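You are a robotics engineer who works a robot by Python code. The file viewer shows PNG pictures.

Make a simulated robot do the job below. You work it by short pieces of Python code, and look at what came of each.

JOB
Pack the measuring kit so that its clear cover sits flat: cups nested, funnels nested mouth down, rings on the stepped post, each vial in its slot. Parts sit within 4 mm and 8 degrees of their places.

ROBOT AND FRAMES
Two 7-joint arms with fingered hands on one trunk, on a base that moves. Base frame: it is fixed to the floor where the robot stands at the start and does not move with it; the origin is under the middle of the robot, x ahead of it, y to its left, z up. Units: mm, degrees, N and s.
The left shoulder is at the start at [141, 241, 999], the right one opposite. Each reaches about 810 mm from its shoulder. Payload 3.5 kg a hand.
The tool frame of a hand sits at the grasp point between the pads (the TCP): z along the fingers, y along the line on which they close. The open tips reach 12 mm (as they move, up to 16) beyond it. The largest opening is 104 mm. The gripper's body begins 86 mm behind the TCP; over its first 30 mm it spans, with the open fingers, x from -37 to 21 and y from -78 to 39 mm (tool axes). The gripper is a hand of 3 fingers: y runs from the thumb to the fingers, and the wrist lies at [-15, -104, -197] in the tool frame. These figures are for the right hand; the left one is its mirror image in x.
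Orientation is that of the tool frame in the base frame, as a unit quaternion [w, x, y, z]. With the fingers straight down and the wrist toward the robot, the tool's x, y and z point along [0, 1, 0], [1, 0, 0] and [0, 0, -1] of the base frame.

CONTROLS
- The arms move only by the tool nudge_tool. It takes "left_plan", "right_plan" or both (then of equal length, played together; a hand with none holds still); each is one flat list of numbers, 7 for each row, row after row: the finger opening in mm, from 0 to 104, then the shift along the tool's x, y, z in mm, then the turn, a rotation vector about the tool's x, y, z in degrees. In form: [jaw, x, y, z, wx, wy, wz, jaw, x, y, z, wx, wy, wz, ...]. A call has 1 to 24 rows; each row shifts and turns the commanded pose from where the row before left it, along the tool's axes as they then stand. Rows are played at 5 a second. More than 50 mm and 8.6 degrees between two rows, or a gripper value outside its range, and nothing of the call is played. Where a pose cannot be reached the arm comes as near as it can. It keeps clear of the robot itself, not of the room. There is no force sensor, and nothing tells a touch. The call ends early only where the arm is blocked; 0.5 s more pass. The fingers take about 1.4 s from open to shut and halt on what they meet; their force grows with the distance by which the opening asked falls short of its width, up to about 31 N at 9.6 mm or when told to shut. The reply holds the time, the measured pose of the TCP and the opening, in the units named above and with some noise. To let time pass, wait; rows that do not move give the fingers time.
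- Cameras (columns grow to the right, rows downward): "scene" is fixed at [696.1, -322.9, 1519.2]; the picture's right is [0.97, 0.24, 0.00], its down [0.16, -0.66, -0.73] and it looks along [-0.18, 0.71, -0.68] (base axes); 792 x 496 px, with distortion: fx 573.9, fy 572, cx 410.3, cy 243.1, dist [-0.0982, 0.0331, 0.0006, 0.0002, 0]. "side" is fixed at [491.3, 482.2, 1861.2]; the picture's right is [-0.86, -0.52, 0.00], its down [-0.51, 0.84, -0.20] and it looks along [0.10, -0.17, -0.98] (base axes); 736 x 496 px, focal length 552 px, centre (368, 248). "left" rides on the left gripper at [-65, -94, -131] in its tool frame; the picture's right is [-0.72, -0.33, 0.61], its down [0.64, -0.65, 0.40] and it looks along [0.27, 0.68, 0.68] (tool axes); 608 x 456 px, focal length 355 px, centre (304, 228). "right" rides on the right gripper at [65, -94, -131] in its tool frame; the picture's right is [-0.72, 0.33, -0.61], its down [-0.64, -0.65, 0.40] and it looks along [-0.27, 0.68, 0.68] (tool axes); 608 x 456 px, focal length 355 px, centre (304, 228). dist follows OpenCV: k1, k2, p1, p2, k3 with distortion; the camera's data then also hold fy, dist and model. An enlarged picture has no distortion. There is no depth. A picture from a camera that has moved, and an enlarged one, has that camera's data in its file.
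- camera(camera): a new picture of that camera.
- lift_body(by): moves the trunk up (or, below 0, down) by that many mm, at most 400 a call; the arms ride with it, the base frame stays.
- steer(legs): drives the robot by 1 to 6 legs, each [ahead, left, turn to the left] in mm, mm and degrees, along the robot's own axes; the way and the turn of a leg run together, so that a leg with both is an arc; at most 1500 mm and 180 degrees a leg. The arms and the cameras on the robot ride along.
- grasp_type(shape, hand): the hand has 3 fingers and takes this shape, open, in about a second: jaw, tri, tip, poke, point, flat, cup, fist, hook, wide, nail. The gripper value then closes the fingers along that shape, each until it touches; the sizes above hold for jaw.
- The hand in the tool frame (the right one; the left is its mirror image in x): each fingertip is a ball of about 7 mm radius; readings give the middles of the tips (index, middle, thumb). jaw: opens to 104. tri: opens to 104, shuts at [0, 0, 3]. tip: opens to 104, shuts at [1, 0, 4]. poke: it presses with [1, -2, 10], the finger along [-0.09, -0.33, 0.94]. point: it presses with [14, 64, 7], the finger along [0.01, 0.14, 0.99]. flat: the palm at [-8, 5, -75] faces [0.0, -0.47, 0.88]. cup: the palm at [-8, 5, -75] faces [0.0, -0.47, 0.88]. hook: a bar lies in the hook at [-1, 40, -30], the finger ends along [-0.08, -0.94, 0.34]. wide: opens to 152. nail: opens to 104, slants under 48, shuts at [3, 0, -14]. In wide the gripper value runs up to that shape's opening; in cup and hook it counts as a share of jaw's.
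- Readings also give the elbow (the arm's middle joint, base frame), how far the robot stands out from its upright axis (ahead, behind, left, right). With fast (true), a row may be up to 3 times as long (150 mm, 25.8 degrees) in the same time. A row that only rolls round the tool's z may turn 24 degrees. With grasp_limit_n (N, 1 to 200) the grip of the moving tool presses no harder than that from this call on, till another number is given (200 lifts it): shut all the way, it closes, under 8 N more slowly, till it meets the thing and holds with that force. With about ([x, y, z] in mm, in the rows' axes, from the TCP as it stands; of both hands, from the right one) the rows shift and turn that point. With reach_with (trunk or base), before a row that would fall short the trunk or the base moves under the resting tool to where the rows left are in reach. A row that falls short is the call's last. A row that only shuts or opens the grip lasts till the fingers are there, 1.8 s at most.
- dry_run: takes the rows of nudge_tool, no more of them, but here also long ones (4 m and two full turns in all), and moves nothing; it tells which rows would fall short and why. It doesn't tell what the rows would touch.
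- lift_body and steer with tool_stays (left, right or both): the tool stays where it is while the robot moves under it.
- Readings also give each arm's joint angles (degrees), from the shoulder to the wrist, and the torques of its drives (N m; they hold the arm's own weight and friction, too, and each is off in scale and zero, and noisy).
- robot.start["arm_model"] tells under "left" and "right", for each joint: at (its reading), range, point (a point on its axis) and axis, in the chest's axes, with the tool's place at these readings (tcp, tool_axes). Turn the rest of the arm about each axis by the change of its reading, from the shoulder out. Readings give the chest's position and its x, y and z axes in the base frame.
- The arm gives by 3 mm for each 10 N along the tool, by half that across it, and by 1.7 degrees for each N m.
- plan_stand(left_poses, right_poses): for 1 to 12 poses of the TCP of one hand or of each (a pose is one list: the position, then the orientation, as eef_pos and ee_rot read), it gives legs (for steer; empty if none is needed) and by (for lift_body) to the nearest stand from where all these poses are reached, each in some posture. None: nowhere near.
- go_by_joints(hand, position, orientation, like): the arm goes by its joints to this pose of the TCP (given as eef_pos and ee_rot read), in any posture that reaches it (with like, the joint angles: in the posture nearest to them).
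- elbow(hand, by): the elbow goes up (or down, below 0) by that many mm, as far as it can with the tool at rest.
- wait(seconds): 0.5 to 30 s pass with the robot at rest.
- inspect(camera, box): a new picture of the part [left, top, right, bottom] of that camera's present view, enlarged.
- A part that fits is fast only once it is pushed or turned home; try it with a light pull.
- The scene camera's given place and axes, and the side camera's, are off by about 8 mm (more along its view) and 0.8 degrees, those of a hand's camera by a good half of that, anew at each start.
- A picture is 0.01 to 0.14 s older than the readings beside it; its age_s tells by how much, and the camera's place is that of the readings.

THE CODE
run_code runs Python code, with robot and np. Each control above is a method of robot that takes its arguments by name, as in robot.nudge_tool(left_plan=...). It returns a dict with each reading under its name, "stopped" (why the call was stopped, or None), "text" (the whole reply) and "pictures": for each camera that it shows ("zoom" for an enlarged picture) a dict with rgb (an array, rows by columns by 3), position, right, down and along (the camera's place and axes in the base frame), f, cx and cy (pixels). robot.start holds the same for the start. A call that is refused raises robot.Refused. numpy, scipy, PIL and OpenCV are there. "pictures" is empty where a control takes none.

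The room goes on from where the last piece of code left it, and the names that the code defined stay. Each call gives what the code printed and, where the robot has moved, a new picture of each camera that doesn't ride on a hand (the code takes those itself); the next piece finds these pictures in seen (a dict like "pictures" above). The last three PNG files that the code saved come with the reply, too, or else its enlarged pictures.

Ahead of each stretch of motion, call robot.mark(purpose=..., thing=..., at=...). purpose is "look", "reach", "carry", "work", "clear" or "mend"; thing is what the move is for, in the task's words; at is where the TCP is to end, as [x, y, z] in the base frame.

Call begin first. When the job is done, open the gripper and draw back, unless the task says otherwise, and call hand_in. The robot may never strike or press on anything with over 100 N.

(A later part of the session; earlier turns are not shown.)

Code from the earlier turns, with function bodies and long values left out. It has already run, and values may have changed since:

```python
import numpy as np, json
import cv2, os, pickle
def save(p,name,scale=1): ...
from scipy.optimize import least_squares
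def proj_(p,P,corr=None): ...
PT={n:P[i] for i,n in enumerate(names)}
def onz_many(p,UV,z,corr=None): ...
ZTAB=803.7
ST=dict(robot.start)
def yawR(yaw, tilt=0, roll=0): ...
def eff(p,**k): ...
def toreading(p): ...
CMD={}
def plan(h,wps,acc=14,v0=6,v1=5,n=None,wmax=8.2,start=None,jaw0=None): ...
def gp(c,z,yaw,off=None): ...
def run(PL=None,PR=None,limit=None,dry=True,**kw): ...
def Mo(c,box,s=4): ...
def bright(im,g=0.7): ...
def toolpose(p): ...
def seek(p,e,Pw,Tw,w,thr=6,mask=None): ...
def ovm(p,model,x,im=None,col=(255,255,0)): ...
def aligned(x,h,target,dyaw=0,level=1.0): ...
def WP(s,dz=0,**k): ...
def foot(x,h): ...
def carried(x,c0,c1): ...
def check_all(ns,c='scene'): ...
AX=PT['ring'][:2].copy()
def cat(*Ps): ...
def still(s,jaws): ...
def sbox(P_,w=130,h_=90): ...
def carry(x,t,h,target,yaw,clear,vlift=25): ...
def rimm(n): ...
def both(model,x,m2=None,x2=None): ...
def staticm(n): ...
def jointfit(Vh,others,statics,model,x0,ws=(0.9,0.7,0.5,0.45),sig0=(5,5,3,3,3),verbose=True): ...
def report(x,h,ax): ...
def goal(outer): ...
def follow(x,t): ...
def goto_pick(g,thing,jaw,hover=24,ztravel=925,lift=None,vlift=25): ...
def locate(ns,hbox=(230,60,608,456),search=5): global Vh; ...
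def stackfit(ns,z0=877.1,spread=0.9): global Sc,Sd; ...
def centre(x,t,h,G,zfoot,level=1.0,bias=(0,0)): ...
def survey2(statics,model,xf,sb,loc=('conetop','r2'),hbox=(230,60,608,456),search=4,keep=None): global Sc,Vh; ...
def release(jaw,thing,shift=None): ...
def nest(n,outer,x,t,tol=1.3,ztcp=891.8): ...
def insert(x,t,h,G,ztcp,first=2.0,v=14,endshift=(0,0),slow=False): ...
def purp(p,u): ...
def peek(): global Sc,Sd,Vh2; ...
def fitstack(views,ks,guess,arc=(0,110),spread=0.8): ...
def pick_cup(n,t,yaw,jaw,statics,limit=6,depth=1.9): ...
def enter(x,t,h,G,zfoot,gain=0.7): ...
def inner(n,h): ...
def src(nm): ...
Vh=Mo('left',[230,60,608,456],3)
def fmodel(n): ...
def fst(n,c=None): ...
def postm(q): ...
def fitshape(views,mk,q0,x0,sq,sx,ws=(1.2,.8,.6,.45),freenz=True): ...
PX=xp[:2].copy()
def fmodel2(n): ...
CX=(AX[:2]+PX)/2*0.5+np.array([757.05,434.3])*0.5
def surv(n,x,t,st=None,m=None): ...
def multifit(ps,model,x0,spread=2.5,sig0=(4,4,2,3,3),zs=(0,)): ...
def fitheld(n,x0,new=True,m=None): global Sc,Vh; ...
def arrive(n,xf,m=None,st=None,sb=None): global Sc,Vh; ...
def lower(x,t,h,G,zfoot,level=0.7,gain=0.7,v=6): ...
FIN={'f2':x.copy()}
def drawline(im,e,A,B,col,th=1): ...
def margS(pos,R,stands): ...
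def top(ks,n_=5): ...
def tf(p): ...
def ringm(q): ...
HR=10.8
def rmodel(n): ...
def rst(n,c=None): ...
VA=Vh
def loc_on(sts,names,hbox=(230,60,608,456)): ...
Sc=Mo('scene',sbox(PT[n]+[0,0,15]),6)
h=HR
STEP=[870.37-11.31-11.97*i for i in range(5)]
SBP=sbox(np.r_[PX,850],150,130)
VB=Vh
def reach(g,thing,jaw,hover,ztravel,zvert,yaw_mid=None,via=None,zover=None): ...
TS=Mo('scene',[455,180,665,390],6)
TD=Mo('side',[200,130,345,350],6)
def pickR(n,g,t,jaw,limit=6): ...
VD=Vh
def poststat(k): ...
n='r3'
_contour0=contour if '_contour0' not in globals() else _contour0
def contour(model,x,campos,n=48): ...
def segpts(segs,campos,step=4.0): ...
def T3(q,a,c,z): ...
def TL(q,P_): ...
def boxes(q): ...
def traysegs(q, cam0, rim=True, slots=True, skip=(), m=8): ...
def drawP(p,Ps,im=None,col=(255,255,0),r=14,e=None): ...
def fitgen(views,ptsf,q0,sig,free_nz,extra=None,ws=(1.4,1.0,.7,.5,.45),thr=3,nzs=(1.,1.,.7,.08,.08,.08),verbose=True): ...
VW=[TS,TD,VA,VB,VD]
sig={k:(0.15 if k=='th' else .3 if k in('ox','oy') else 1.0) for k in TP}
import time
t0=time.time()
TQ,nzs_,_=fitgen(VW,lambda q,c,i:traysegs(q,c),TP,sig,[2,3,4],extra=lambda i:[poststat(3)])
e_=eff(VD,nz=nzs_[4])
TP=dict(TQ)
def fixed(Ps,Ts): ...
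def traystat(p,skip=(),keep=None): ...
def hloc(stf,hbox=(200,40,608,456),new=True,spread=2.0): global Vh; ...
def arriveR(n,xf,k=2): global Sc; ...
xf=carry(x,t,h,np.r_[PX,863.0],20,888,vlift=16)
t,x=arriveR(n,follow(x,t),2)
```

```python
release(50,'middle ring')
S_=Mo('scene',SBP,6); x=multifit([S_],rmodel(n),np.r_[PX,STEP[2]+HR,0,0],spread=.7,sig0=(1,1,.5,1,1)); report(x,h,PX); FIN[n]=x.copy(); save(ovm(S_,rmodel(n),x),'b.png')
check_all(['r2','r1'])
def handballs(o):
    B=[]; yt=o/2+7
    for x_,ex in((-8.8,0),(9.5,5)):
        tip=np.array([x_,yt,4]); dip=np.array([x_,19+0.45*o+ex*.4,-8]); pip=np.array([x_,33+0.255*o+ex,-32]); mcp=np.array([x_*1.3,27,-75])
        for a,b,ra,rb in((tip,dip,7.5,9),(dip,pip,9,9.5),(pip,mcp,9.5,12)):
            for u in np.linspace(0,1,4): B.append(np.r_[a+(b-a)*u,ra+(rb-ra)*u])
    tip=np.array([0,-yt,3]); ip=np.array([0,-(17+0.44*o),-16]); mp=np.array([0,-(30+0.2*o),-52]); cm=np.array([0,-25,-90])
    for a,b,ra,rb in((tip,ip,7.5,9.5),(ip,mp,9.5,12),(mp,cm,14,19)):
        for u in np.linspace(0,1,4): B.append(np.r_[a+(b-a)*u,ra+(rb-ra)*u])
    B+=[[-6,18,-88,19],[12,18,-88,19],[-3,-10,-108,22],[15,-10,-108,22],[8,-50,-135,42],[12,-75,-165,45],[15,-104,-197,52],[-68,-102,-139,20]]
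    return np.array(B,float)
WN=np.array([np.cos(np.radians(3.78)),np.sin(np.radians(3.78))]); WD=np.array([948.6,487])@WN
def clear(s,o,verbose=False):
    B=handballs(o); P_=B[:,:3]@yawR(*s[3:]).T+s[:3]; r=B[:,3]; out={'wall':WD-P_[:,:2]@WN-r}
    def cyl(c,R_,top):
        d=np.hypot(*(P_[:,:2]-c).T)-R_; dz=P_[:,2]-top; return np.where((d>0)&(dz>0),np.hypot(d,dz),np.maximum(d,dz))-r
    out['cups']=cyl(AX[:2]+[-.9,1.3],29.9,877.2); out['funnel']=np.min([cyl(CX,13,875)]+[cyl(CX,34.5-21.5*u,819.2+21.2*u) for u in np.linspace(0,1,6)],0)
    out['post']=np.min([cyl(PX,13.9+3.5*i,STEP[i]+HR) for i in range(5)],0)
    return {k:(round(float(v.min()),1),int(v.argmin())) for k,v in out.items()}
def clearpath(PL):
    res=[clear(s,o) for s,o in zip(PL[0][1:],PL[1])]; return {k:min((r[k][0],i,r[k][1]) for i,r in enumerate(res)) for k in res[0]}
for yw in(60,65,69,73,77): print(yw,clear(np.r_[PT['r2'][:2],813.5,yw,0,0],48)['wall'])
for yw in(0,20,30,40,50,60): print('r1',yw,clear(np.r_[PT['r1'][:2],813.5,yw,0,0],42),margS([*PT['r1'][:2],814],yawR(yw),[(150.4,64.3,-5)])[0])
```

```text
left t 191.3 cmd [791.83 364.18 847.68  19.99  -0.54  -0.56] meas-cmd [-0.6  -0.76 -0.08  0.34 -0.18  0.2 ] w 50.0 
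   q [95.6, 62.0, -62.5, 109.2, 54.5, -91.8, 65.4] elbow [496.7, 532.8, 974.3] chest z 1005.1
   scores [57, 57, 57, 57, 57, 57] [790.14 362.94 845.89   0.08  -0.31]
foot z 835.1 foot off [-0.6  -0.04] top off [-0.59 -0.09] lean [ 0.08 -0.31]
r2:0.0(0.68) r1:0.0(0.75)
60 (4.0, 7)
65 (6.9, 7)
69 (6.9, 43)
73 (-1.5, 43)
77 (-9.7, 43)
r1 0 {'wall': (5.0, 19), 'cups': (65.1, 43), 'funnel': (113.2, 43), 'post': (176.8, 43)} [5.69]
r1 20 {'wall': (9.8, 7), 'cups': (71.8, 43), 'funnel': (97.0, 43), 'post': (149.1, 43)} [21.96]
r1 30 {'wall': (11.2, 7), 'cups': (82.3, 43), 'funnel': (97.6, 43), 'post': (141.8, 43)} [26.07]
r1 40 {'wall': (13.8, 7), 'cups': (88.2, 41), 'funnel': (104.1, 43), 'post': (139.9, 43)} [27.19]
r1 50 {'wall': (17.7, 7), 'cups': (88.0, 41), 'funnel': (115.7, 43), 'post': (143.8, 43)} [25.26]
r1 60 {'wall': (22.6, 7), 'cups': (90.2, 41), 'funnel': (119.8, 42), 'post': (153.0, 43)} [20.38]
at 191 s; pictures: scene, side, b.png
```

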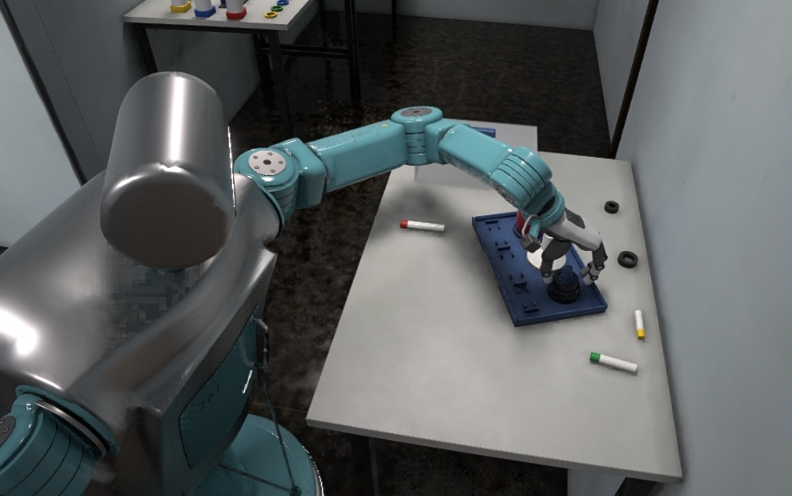

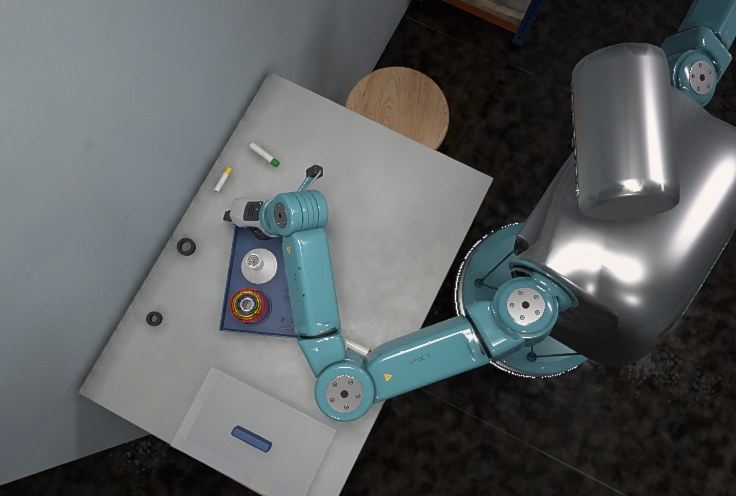

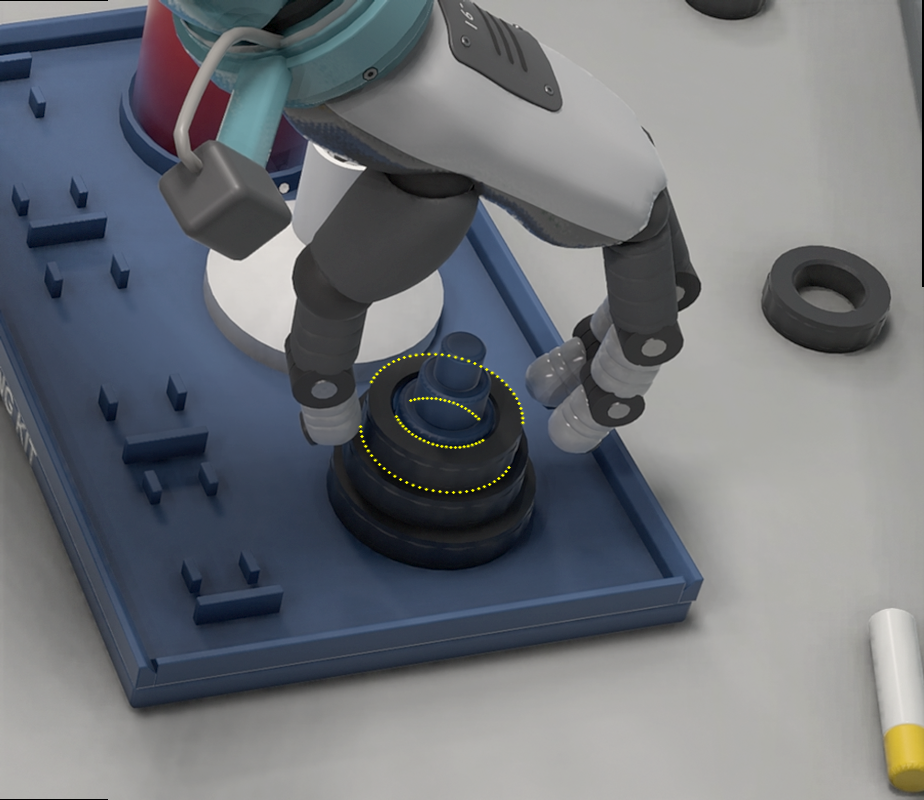

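```python
CMD['left'][:3]=t[:3]
n='r2'; GO=np.array([-1.0,-1.5,0]); g=np.r_[gp(PT[n],ZTAB+11.8,66),66,0,0]
robot.mark(purpose='reach',thing='second smallest ring',at=list(toreading(g[:3])))
c=CMD['left'].copy(); up=c.copy(); up[2]=902; up[4:]=0; hv=g.copy(); hv[:2]-=5*WN; hv[2]+=24; over=hv.copy(); over[2]=885; over[:2]-=4*WN
PL=plan('left',[WP(up,v=25,r=16),WP(over,v=40,r=28),WP(hv,v=14)],v1=4); print(len(PL[1]),clearpath(PL))
run(PL)
t=loc_on([rst(n)],[n]); save(ovm(Vh,*rst(n)),'a.png'); print(clear(t,50))
```

```text
11 {'wall': (12.5, 10, 7), 'cups': (109.5, 4, 24), 'funnel': (50.2, 3, 24), 'post': (6.5, 0, 24)}
left t 193.9 cmd [898.04 477.04 837.57  66.     0.     0.  ] meas-cmd [-1.75  1.05 -1.87 -0.03 -0.14  0.09] w 50.2 
   q [102.7, 40.7, -66.0, 56.6, 37.5, -96.9, 77.5] elbow [574.0, 448.9, 980.1] chest z 1005.5
   r2 [1. 1.] 0.69
   nz [-0.92 -1.04  0.04  0.    0.   -0.  ] cost 1.8 tool [896.24 477.11 837.93  65.92   0.04   0.19] tool-cmd [-1.8   0.07  0.36 -0.08  0.04  0.19]
   joint nz [-0.99 -0.65 -0.14  0.02 -0.03  0.  ] x [0. 0. 0. 0. 0.] inl ['66/71'] score 63 
   tool [896.16 477.41 837.67  65.92   0.01   0.18] tool-cmd [-1.88  0.37  0.1  -0.08  0.01  0.18] in tool [ 620.84 -801.59  839.48]
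{'wall': (14.2, 7), 'cups': (122.4, 40), 'funnel': (85.5, 26), 'post': (87.2, 27)}
at 194 s; pictures: scene, side, a.png
```

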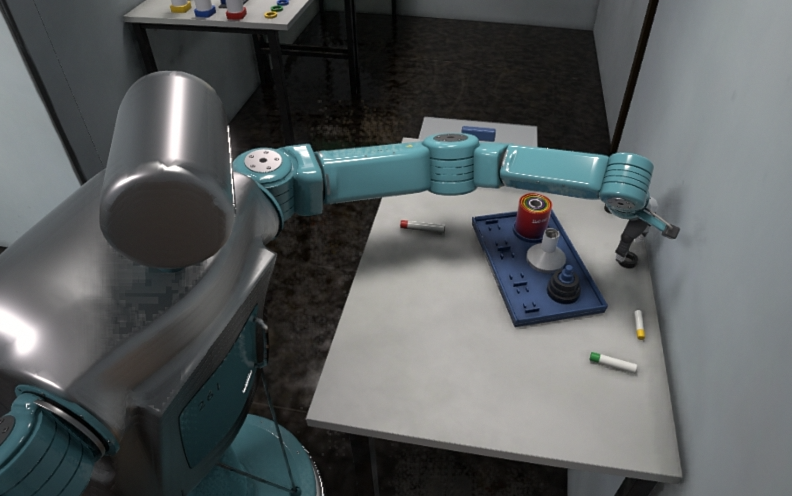

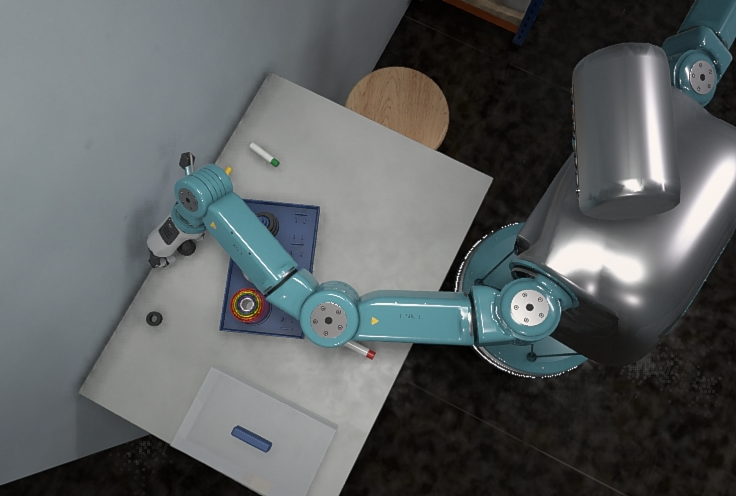

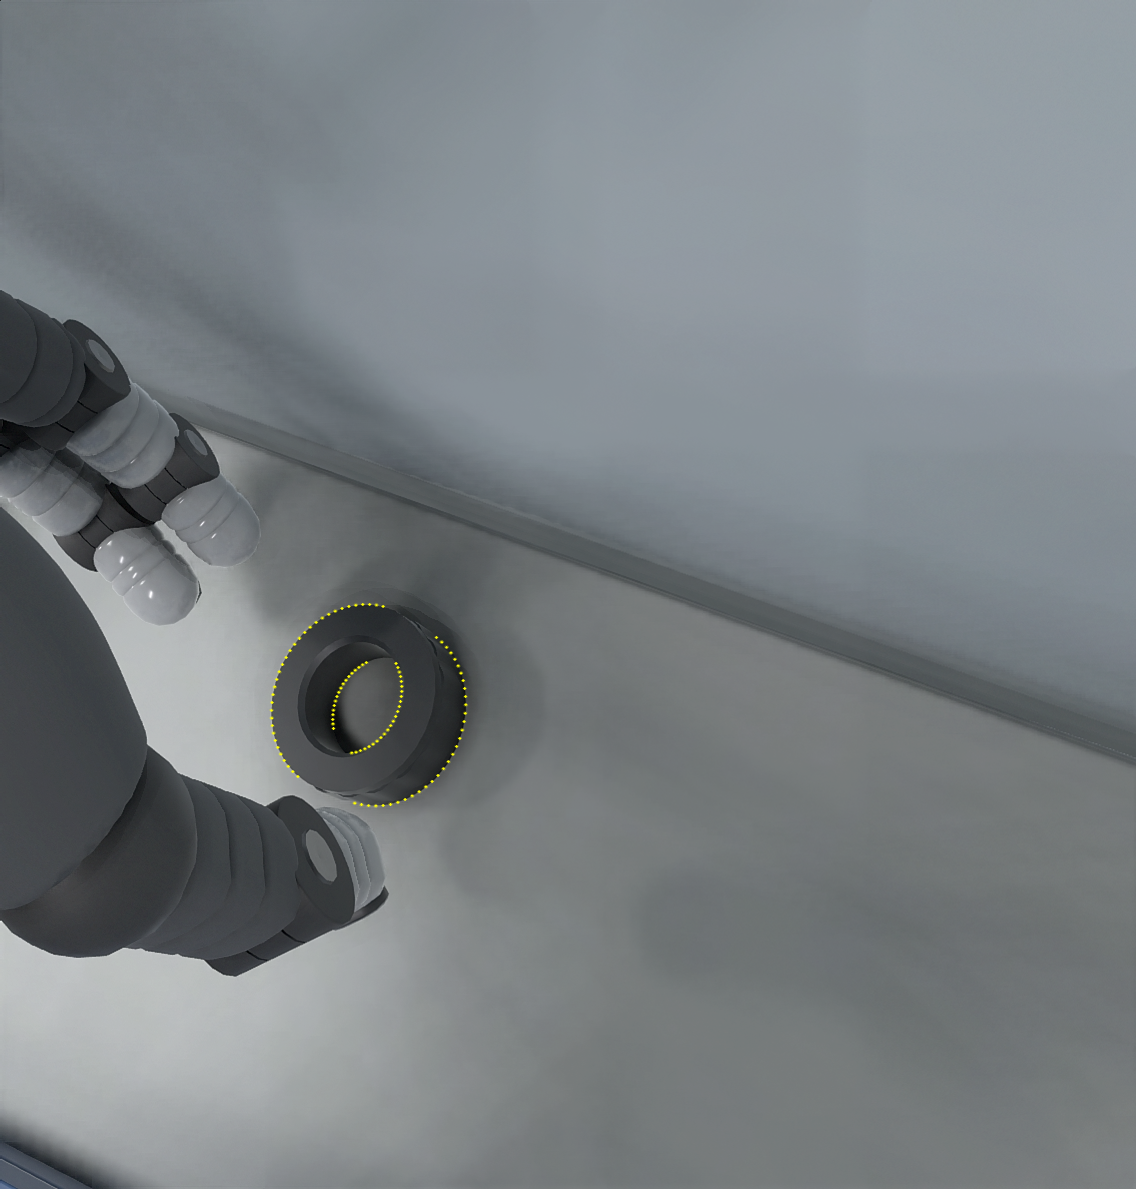

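```python
E_=onz_many(eff(Vh),np.array([[200,427.],[620,578],[1136,765]]),ZTAB); print(E_,WD-E_[:,:2]@WN)
VF=Vh
CMD['left'][:3]=t[:3]
PL=plan('left',[WP(g,12,jaw=46,v=7,r=6),WP(g,v=6)],v0=4,v1=2); print(clearpath(PL))
run(cat(PL,still(PL[0][-1],[46,0])),limit=6)
print(ST['left_fingertips'])
t,x=fitheld(n,np.r_[PT[n],0,0],m=rmodel(n)); both(rmodel(n),x)
```

```text
[[937.1  563.97 801.77]
 [944.66 448.03 801.77]
 [949.03 378.31 801.77]] [6.4  6.5  6.74]
{'wall': (8.0, 3, 7), 'cups': (114.8, 4, 40), 'funnel': (86.5, 4, 40), 'post': (83.1, 4, 40)}
left t 196.5 cmd [903.03 477.37 813.57  66.     0.     0.  ] meas-cmd [ 2.35 -0.4  -1.17 -0.03 -0.25  0.06] w 28.1 
   q [100.6, 39.0, -66.0, 53.1, 36.6, -93.4, 77.8] elbow [578.9, 438.5, 969.3] chest z 1005.5
[[-9.8, 21.2, 3.5], [7.8, 19.6, 4.3], [-0.6, -22.8, 3.1]]
   scores [59, 45, 45, 44, 39, 37] [902.86 476.01 812.49   0.65  -1.03]
   scores [37, 37, 37, 37, 37, 31] [903.45 475.92 812.46   0.54  -1.13]
   joint nz [-1.18 -1.32  0.32  0.    0.01  0.  ] x [903.49 476.06 812.33   0.46  -1.03] inl ['66/71', '38/71'] score 97 
   tool [903.67 477.59 813.23  66.03  -0.16   0.24] tool-cmd [ 0.64  0.22 -0.34  0.03 -0.16  0.24] in tool [-0.47 -1.47  0.9 ]
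at 196 s; pictures: scene, side, a.png, b.png
```

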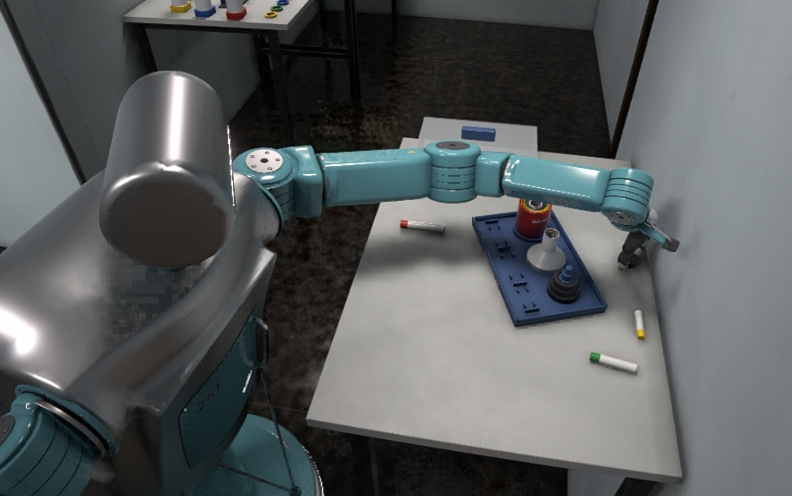

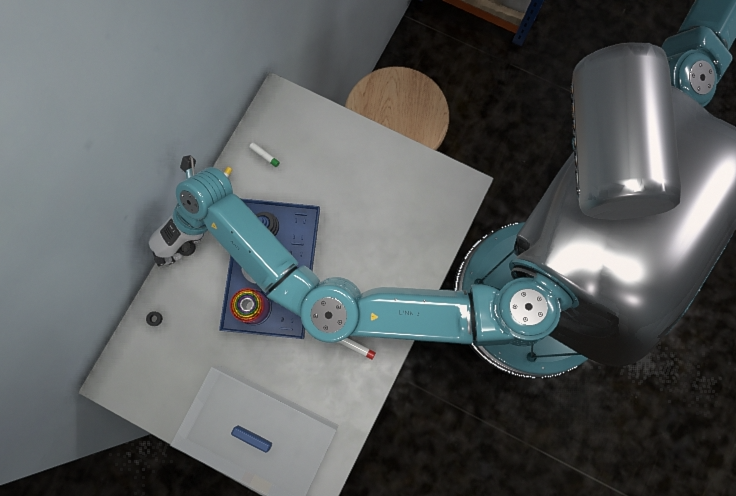

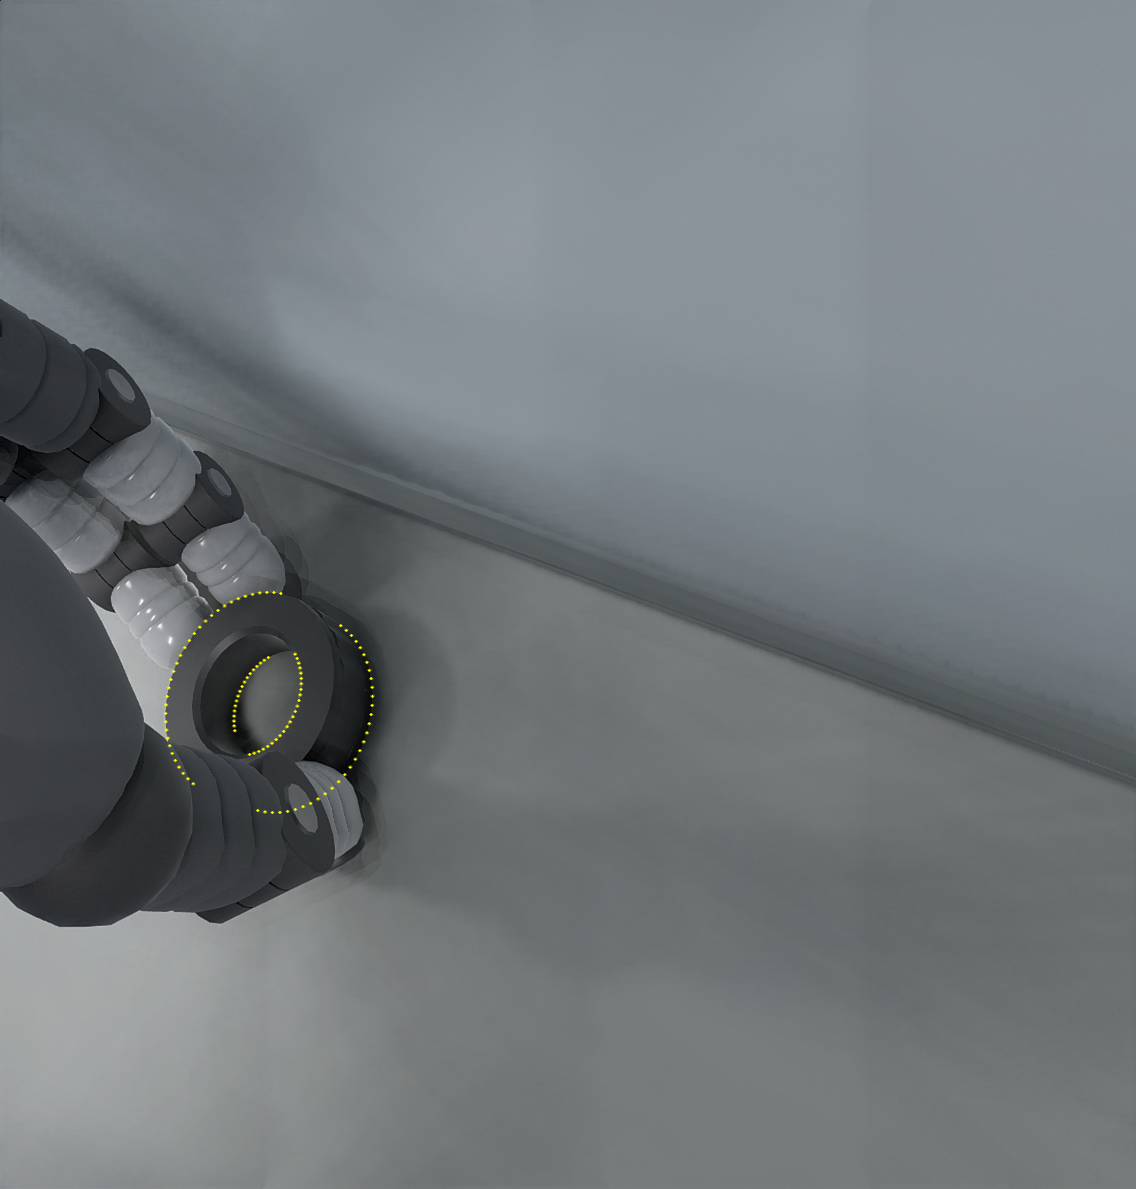

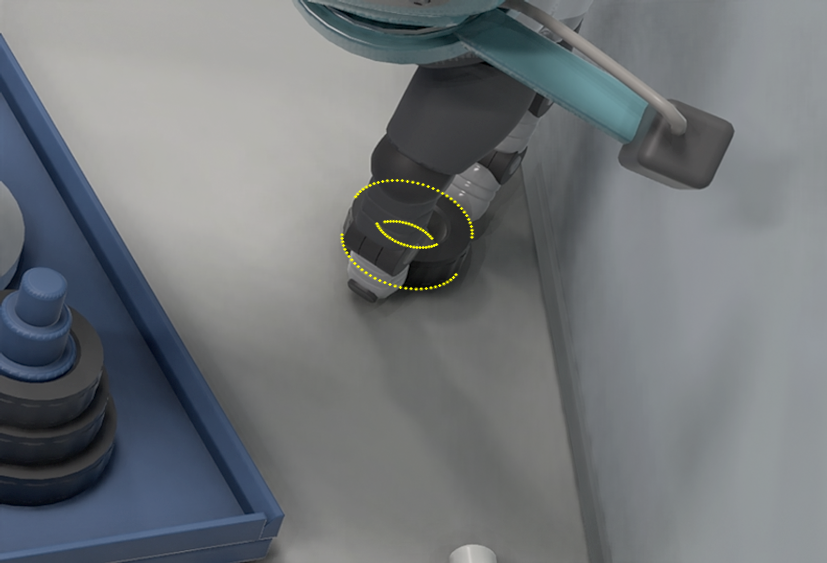

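```python
def carry2(x,t,h,target,yaw,clear_,vlift=16,away=(0,0)):
    CMD['left'][:3]=t[:3]; c0=CMD['left'].copy(); g=aligned(x,h,target,dyaw=yaw-c0[3]); f0=foot(x,h)[2]
    up=c0.copy(); up[2]+=clear_-f0; up[:2]+=away; over=g.copy(); over[2]+=clear_-target[2]
    PL=plan('left',[WP(up,v=vlift,r=min(35,(clear_-f0)*0.45)),WP(over,v=45,r=18),WP(g,v=8)],v1=3); print(len(PL[1]),clearpath((PL[0],[max(ST['left_gripper_width'],0)]*len(PL[1]))))
    run(PL); return lambda t_: carried(x,t,t_)
robot.mark(purpose='carry',thing='second smallest ring',at=list(toreading([PX[0],PX[1],STEP[1]+12])))
xe=x.copy(); xe[3:]*=0.3
xf=carry2(xe,t,h,np.r_[PX+[0.5,-0.3],864.5],22,892,away=-12*WN)
print(ST['left_fingertips'])
t,x=arriveR(n,xf,2); report(x,h,PX); both(rmodel(n),x)
```

```text
13 {'wall': (10.8, 0, 7), 'cups': (108.5, 8, 12), 'funnel': (53.8, 8, 24), 'post': (-1.2, 12, 24)}
left t 199.5 cmd [792.41 363.72 876.19  22.    -0.23  -0.25] meas-cmd [ 2.22  0.89 -1.19  0.14 -0.03  0.22] w 26.9 
   q [97.3, 59.6, -59.7, 107.5, 54.4, -96.9, 64.8] elbow [508.6, 523.8, 974.2] chest z 1006.0
[[-8.1, 19.8, 3.6], [9.3, 19.7, 4.2], [-0.6, -22.8, 3.1]]
   located, score 169 tool [794.29 363.75 876.09  22.12  -0.16   0.05] tool-cmd [ 1.88  0.03 -0.1   0.12  0.07  0.3 ]
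   scores [119, 119, 119, 119, 118, 118] [793.91 362.98 875.36   0.55   0.75]
   joint nz [ 0.5  -0.59  0.52  0.04  0.04  0.01] x [793.96 363.02 875.36   0.47   0.74] inl ['43/82', '144/149', '64/71', '61/71'] score 285 
   tool [794.31 363.72 876.25  22.13  -0.22   0.08] tool-cmd [ 1.9  -0.    0.06  0.13  0.01  0.33] in tool [-0.51 -0.58  0.89]
   expected [793.12 362.73 875.35  -0.12  -0.15]
foot z 864.56 foot off [ 3.15 -0.15] top off [ 3.24 -0.01] lean [0.47 0.74]
at 200 s; pictures: scene, side, a.png, b.png
```

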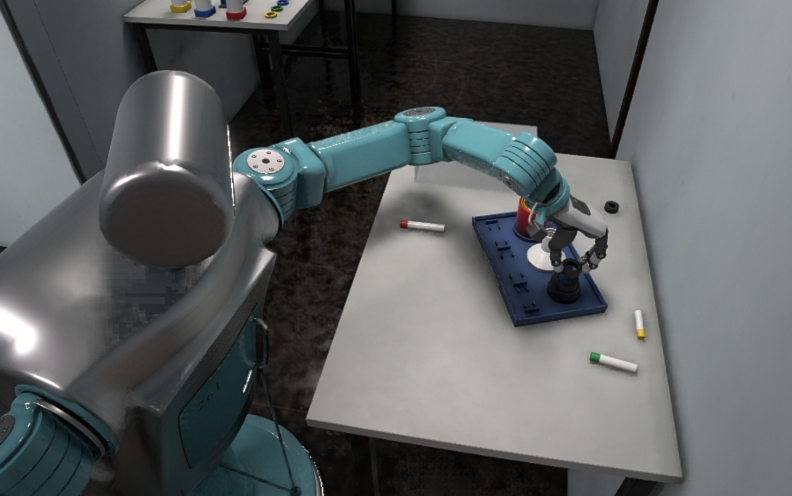

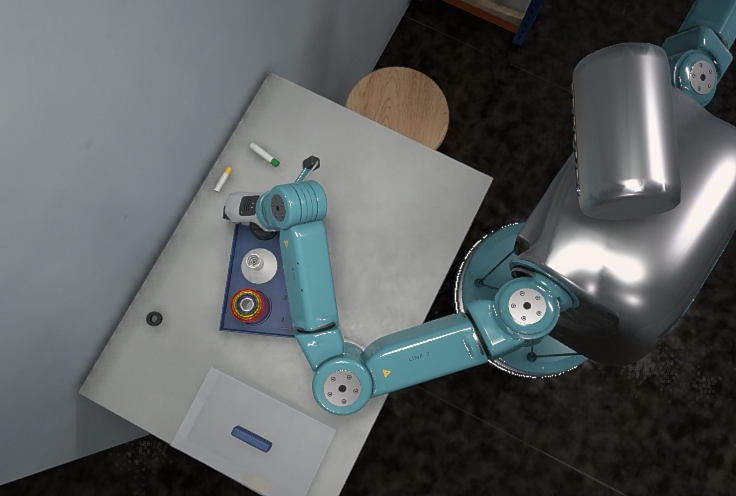

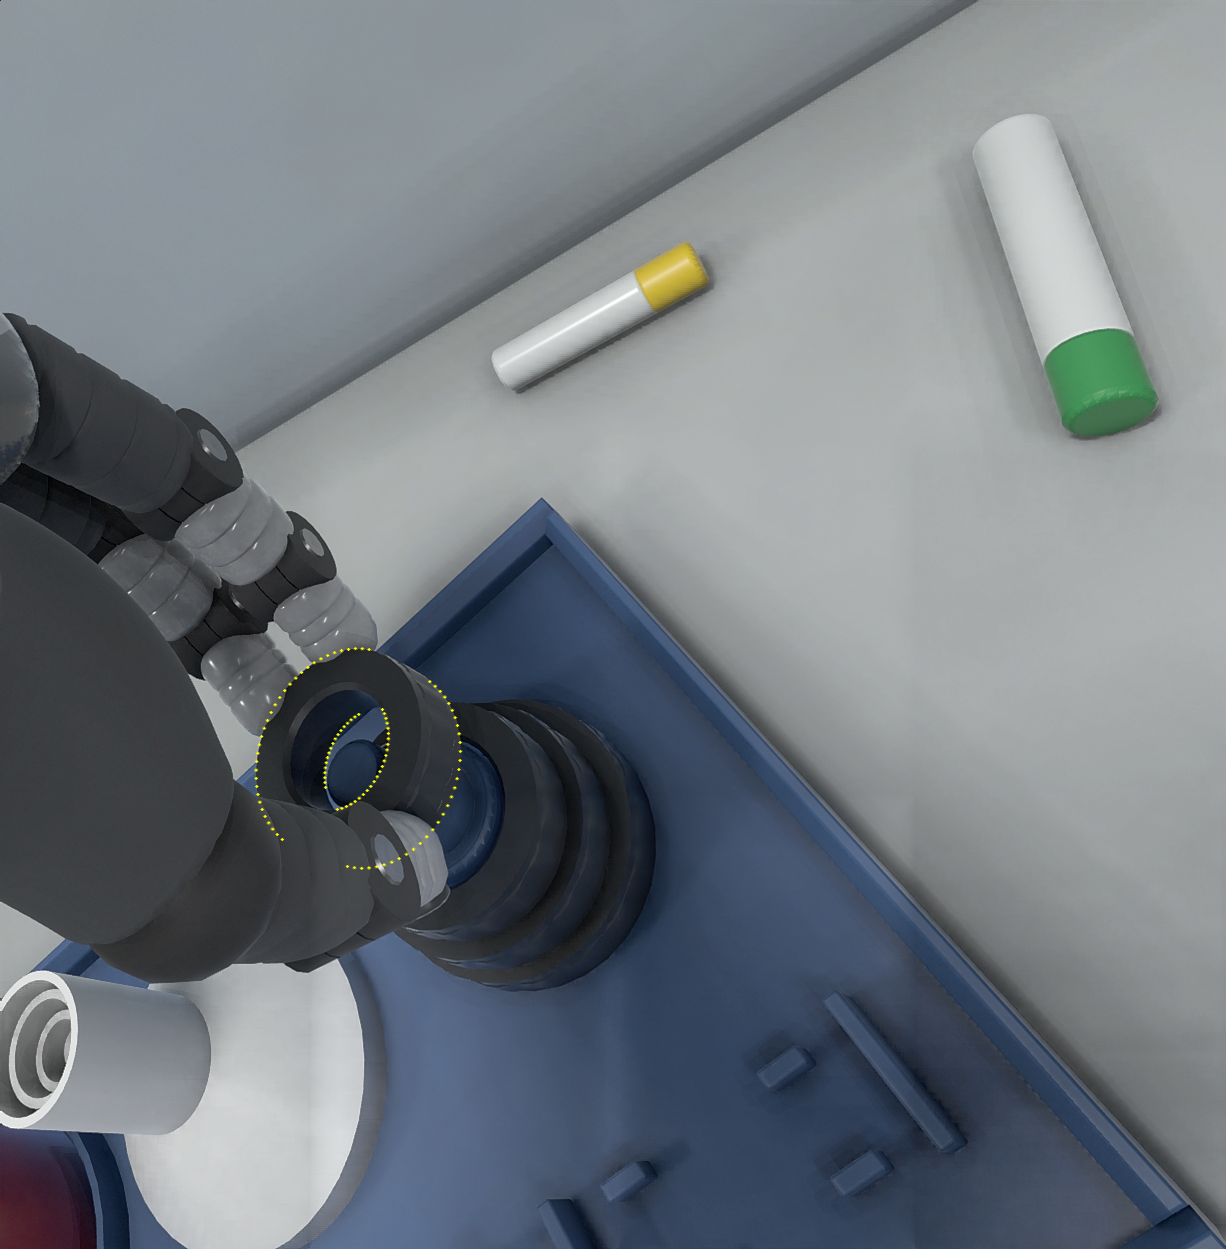

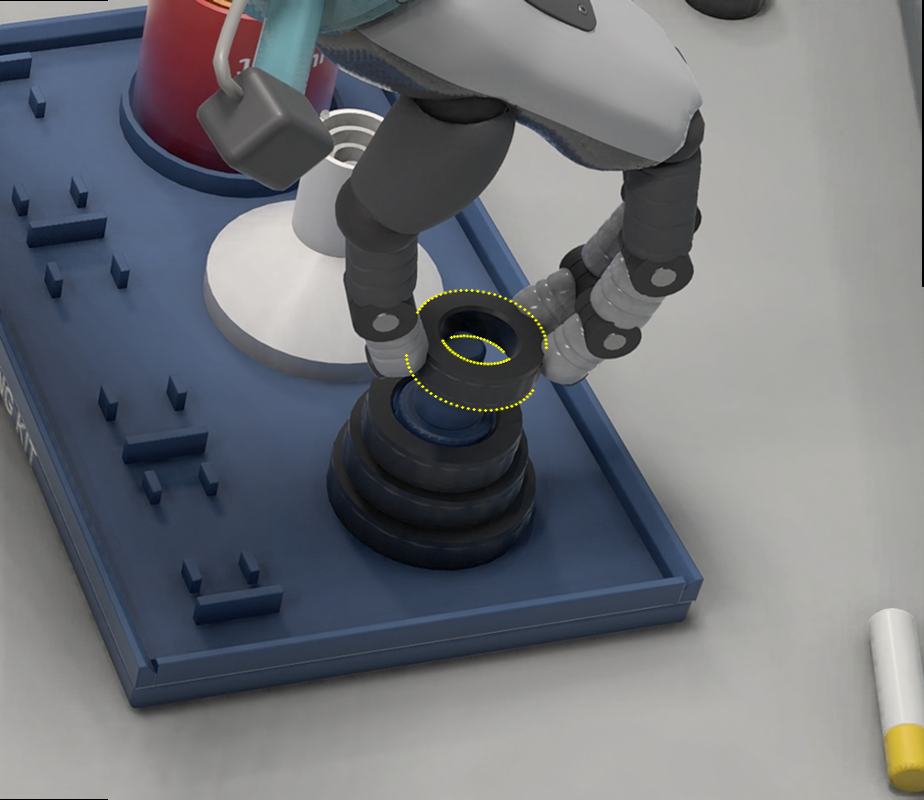

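```python
centre(x,t,h,PX,861.3,level=0.5)
t,x=arriveR(n,follow(x,t),1); report(x,h,PX); both(rmodel(n),x)
```

```text
left t 200.2 cmd [791.11 363.79 872.99  22.     0.13   0.  ] meas-cmd [ 1.52 -0.37 -1.49  0.14  0.09 -0.13] w 26.9 
   q [96.6, 60.4, -59.7, 109.0, 54.0, -96.5, 65.7] elbow [505.7, 526.5, 975.5] chest z 1006.0
   located, score 157 tool [791.63 363.51 872.23  22.12   0.37   0.01] tool-cmd [ 0.52 -0.28 -0.76  0.12  0.25  0.  ]
   scores [94, 93, 93, 90, 89, 89] [791.02 362.45 871.99   0.44   1.18]
   joint nz [ 0.76 -0.75  1.21  0.14 -0.07  0.01] x [791.54 363.03 871.67   0.35   0.63] inl ['24/41', '141/150', '55/71', '57/71'] score 252 
   tool [791.64 363.51 872.81  22.11   0.19  -0.  ] tool-cmd [ 0.53 -0.28 -0.19  0.11  0.06 -0.  ] in tool [-0.41 -0.28  1.13]
   expected [791.3  362.82 871.92   0.06   0.66]
foot z 860.88 foot off [ 0.75 -0.13] top off [ 0.82 -0.01] lean [0.35 0.63]
at 200 s; pictures: scene, side, a.png, b.png
```

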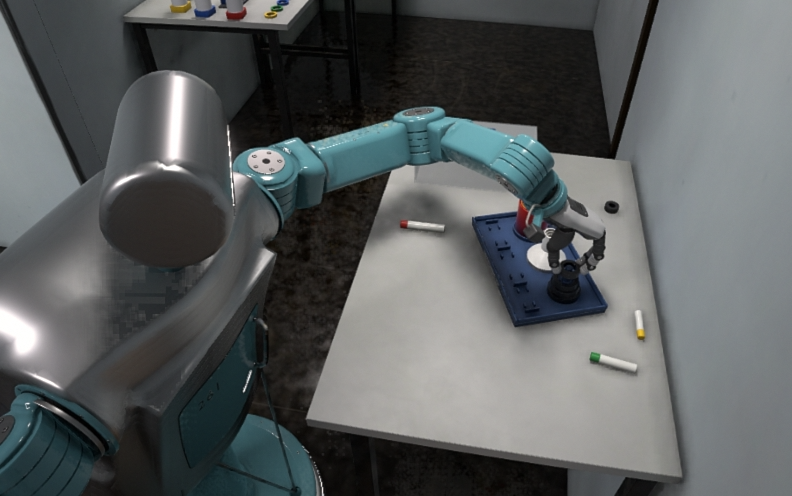

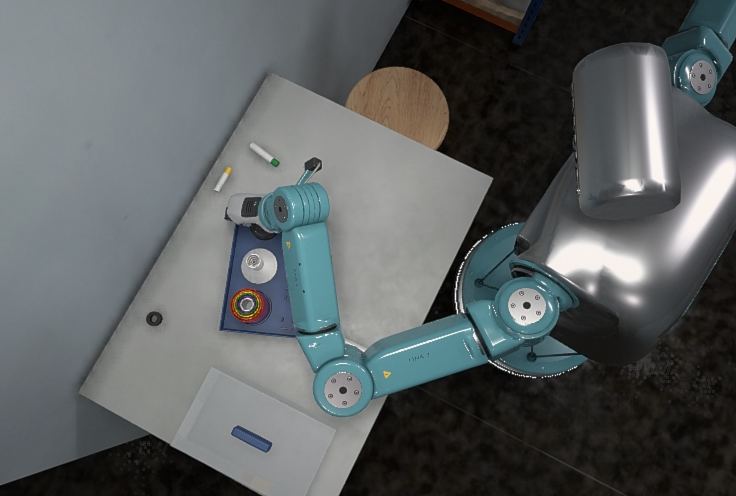

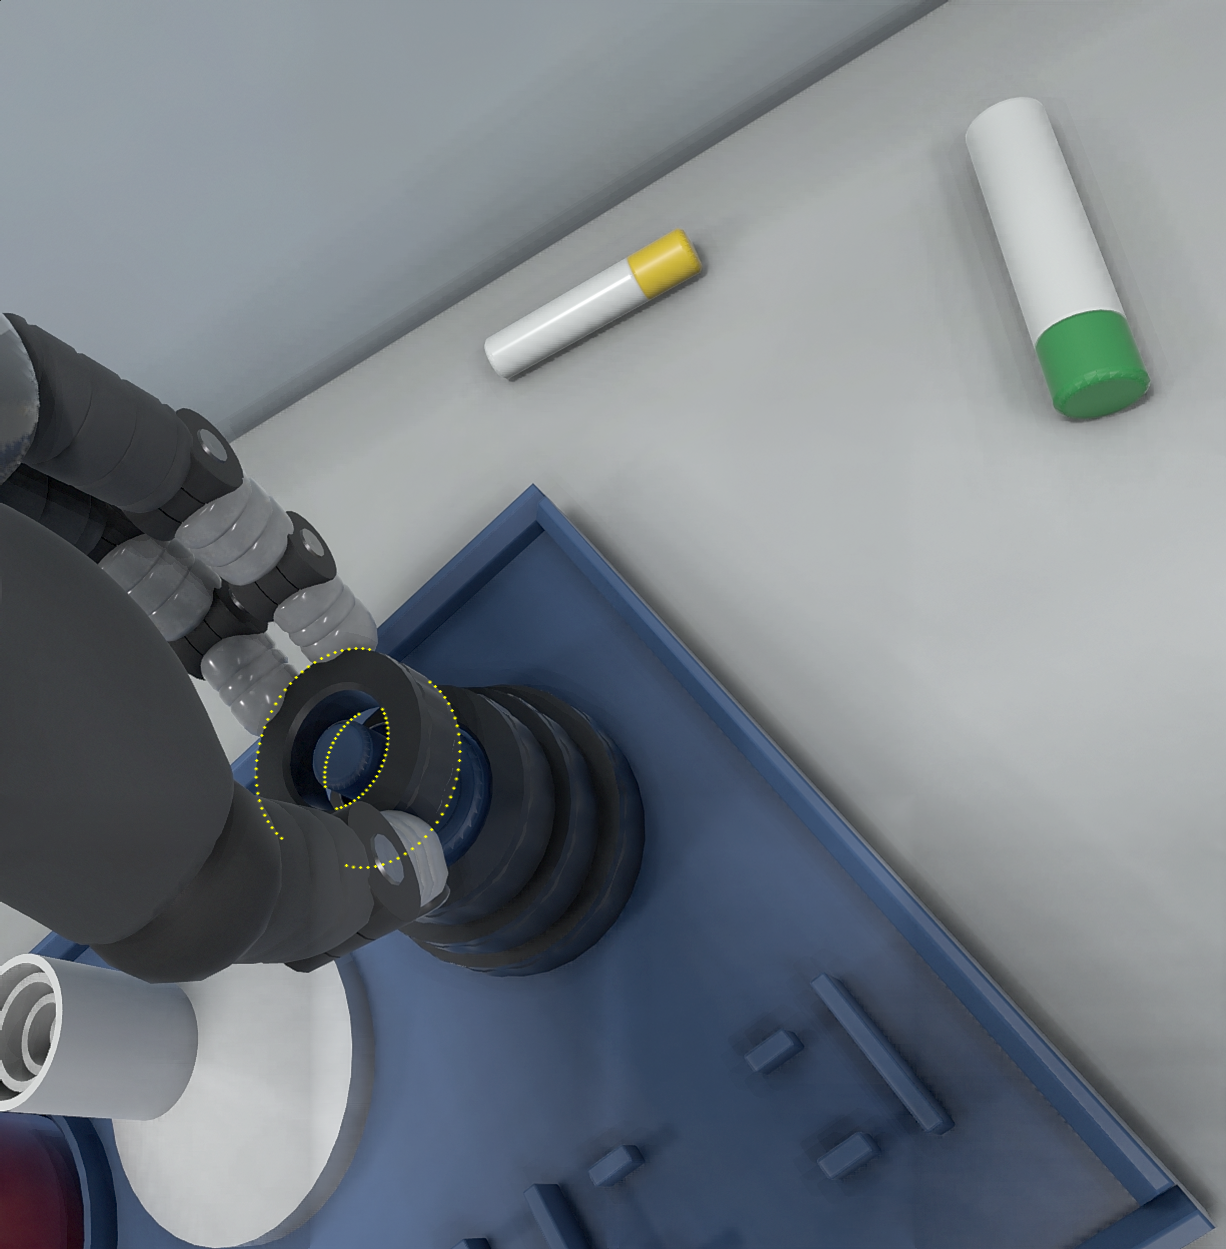

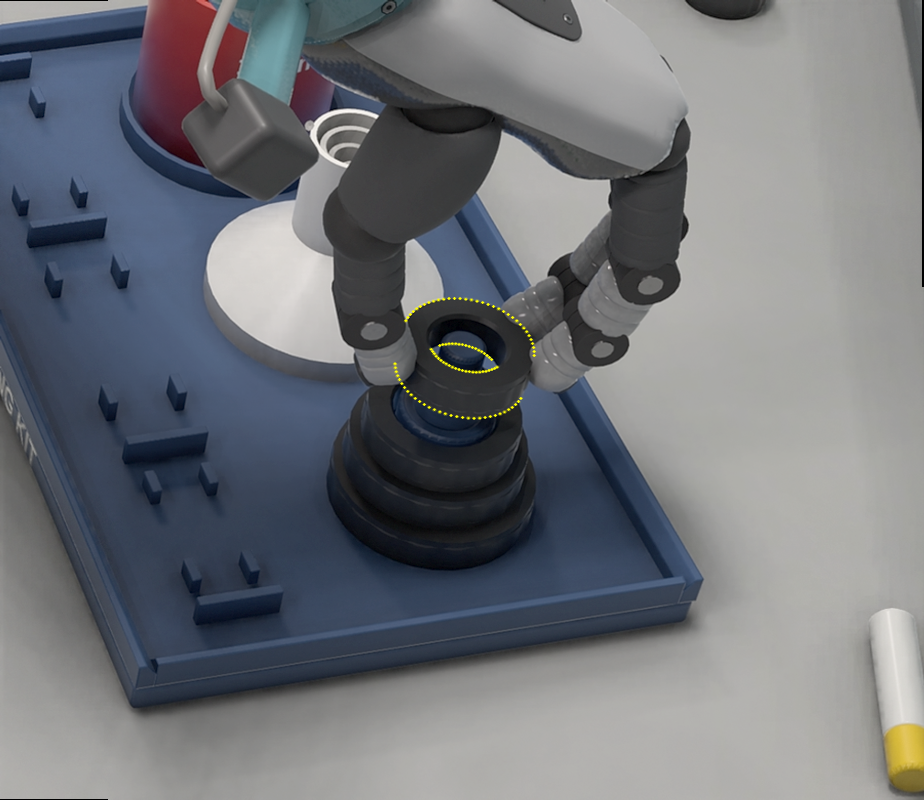

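```python
lower(x,t,h,PX,STEP[1]+0.6,level=0.3,gain=0.7,v=4)
print(ST['left_fingertips'])
t,x=arriveR(n,follow(x,t),1); report(x,h,PX); both(rmodel(n),x)
```

```text
left t 201.5 cmd [791.09 363.56 859.63  22.     0.3    0.14] meas-cmd [-0.46  0.06 -0.23  0.21 -0.14 -0.17] w 26.9 
   q [94.9, 60.9, -60.1, 109.7, 53.0, -95.1, 66.6] elbow [501.7, 527.3, 969.6] chest z 1006.0
[[-8.1, 19.8, 3.6], [9.3, 19.7, 4.2], [-0.6, -22.8, 3.1]]
   located, score 164 tool [790.25 363.33 859.66  22.15   0.38  -0.1 ] tool-cmd [-0.85 -0.23  0.04  0.15  0.09 -0.24]
   scores [103, 103, 102, 102, 102, 102] [789.93 362.56 859.02   0.15   0.71]
   joint nz [-0.66  0.13  0.2   0.03  0.04  0.03] x [789.96 362.6  859.02  -0.07   0.56] inl ['41/41', '140/144', '56/71', '57/71'] score 268 
   tool [790.25 363.31 859.78  22.16   0.35  -0.09] tool-cmd [-0.85 -0.26  0.15  0.16  0.05 -0.23] in tool [-0.55 -0.53  0.75]
   expected [790.15 362.82 858.64   0.17   0.65]
foot z 848.22 foot off [-0.74 -0.54] top off [-0.76 -0.44] lean [-0.07  0.56]
at 202 s; pictures: scene, side, a.png, b.png
```

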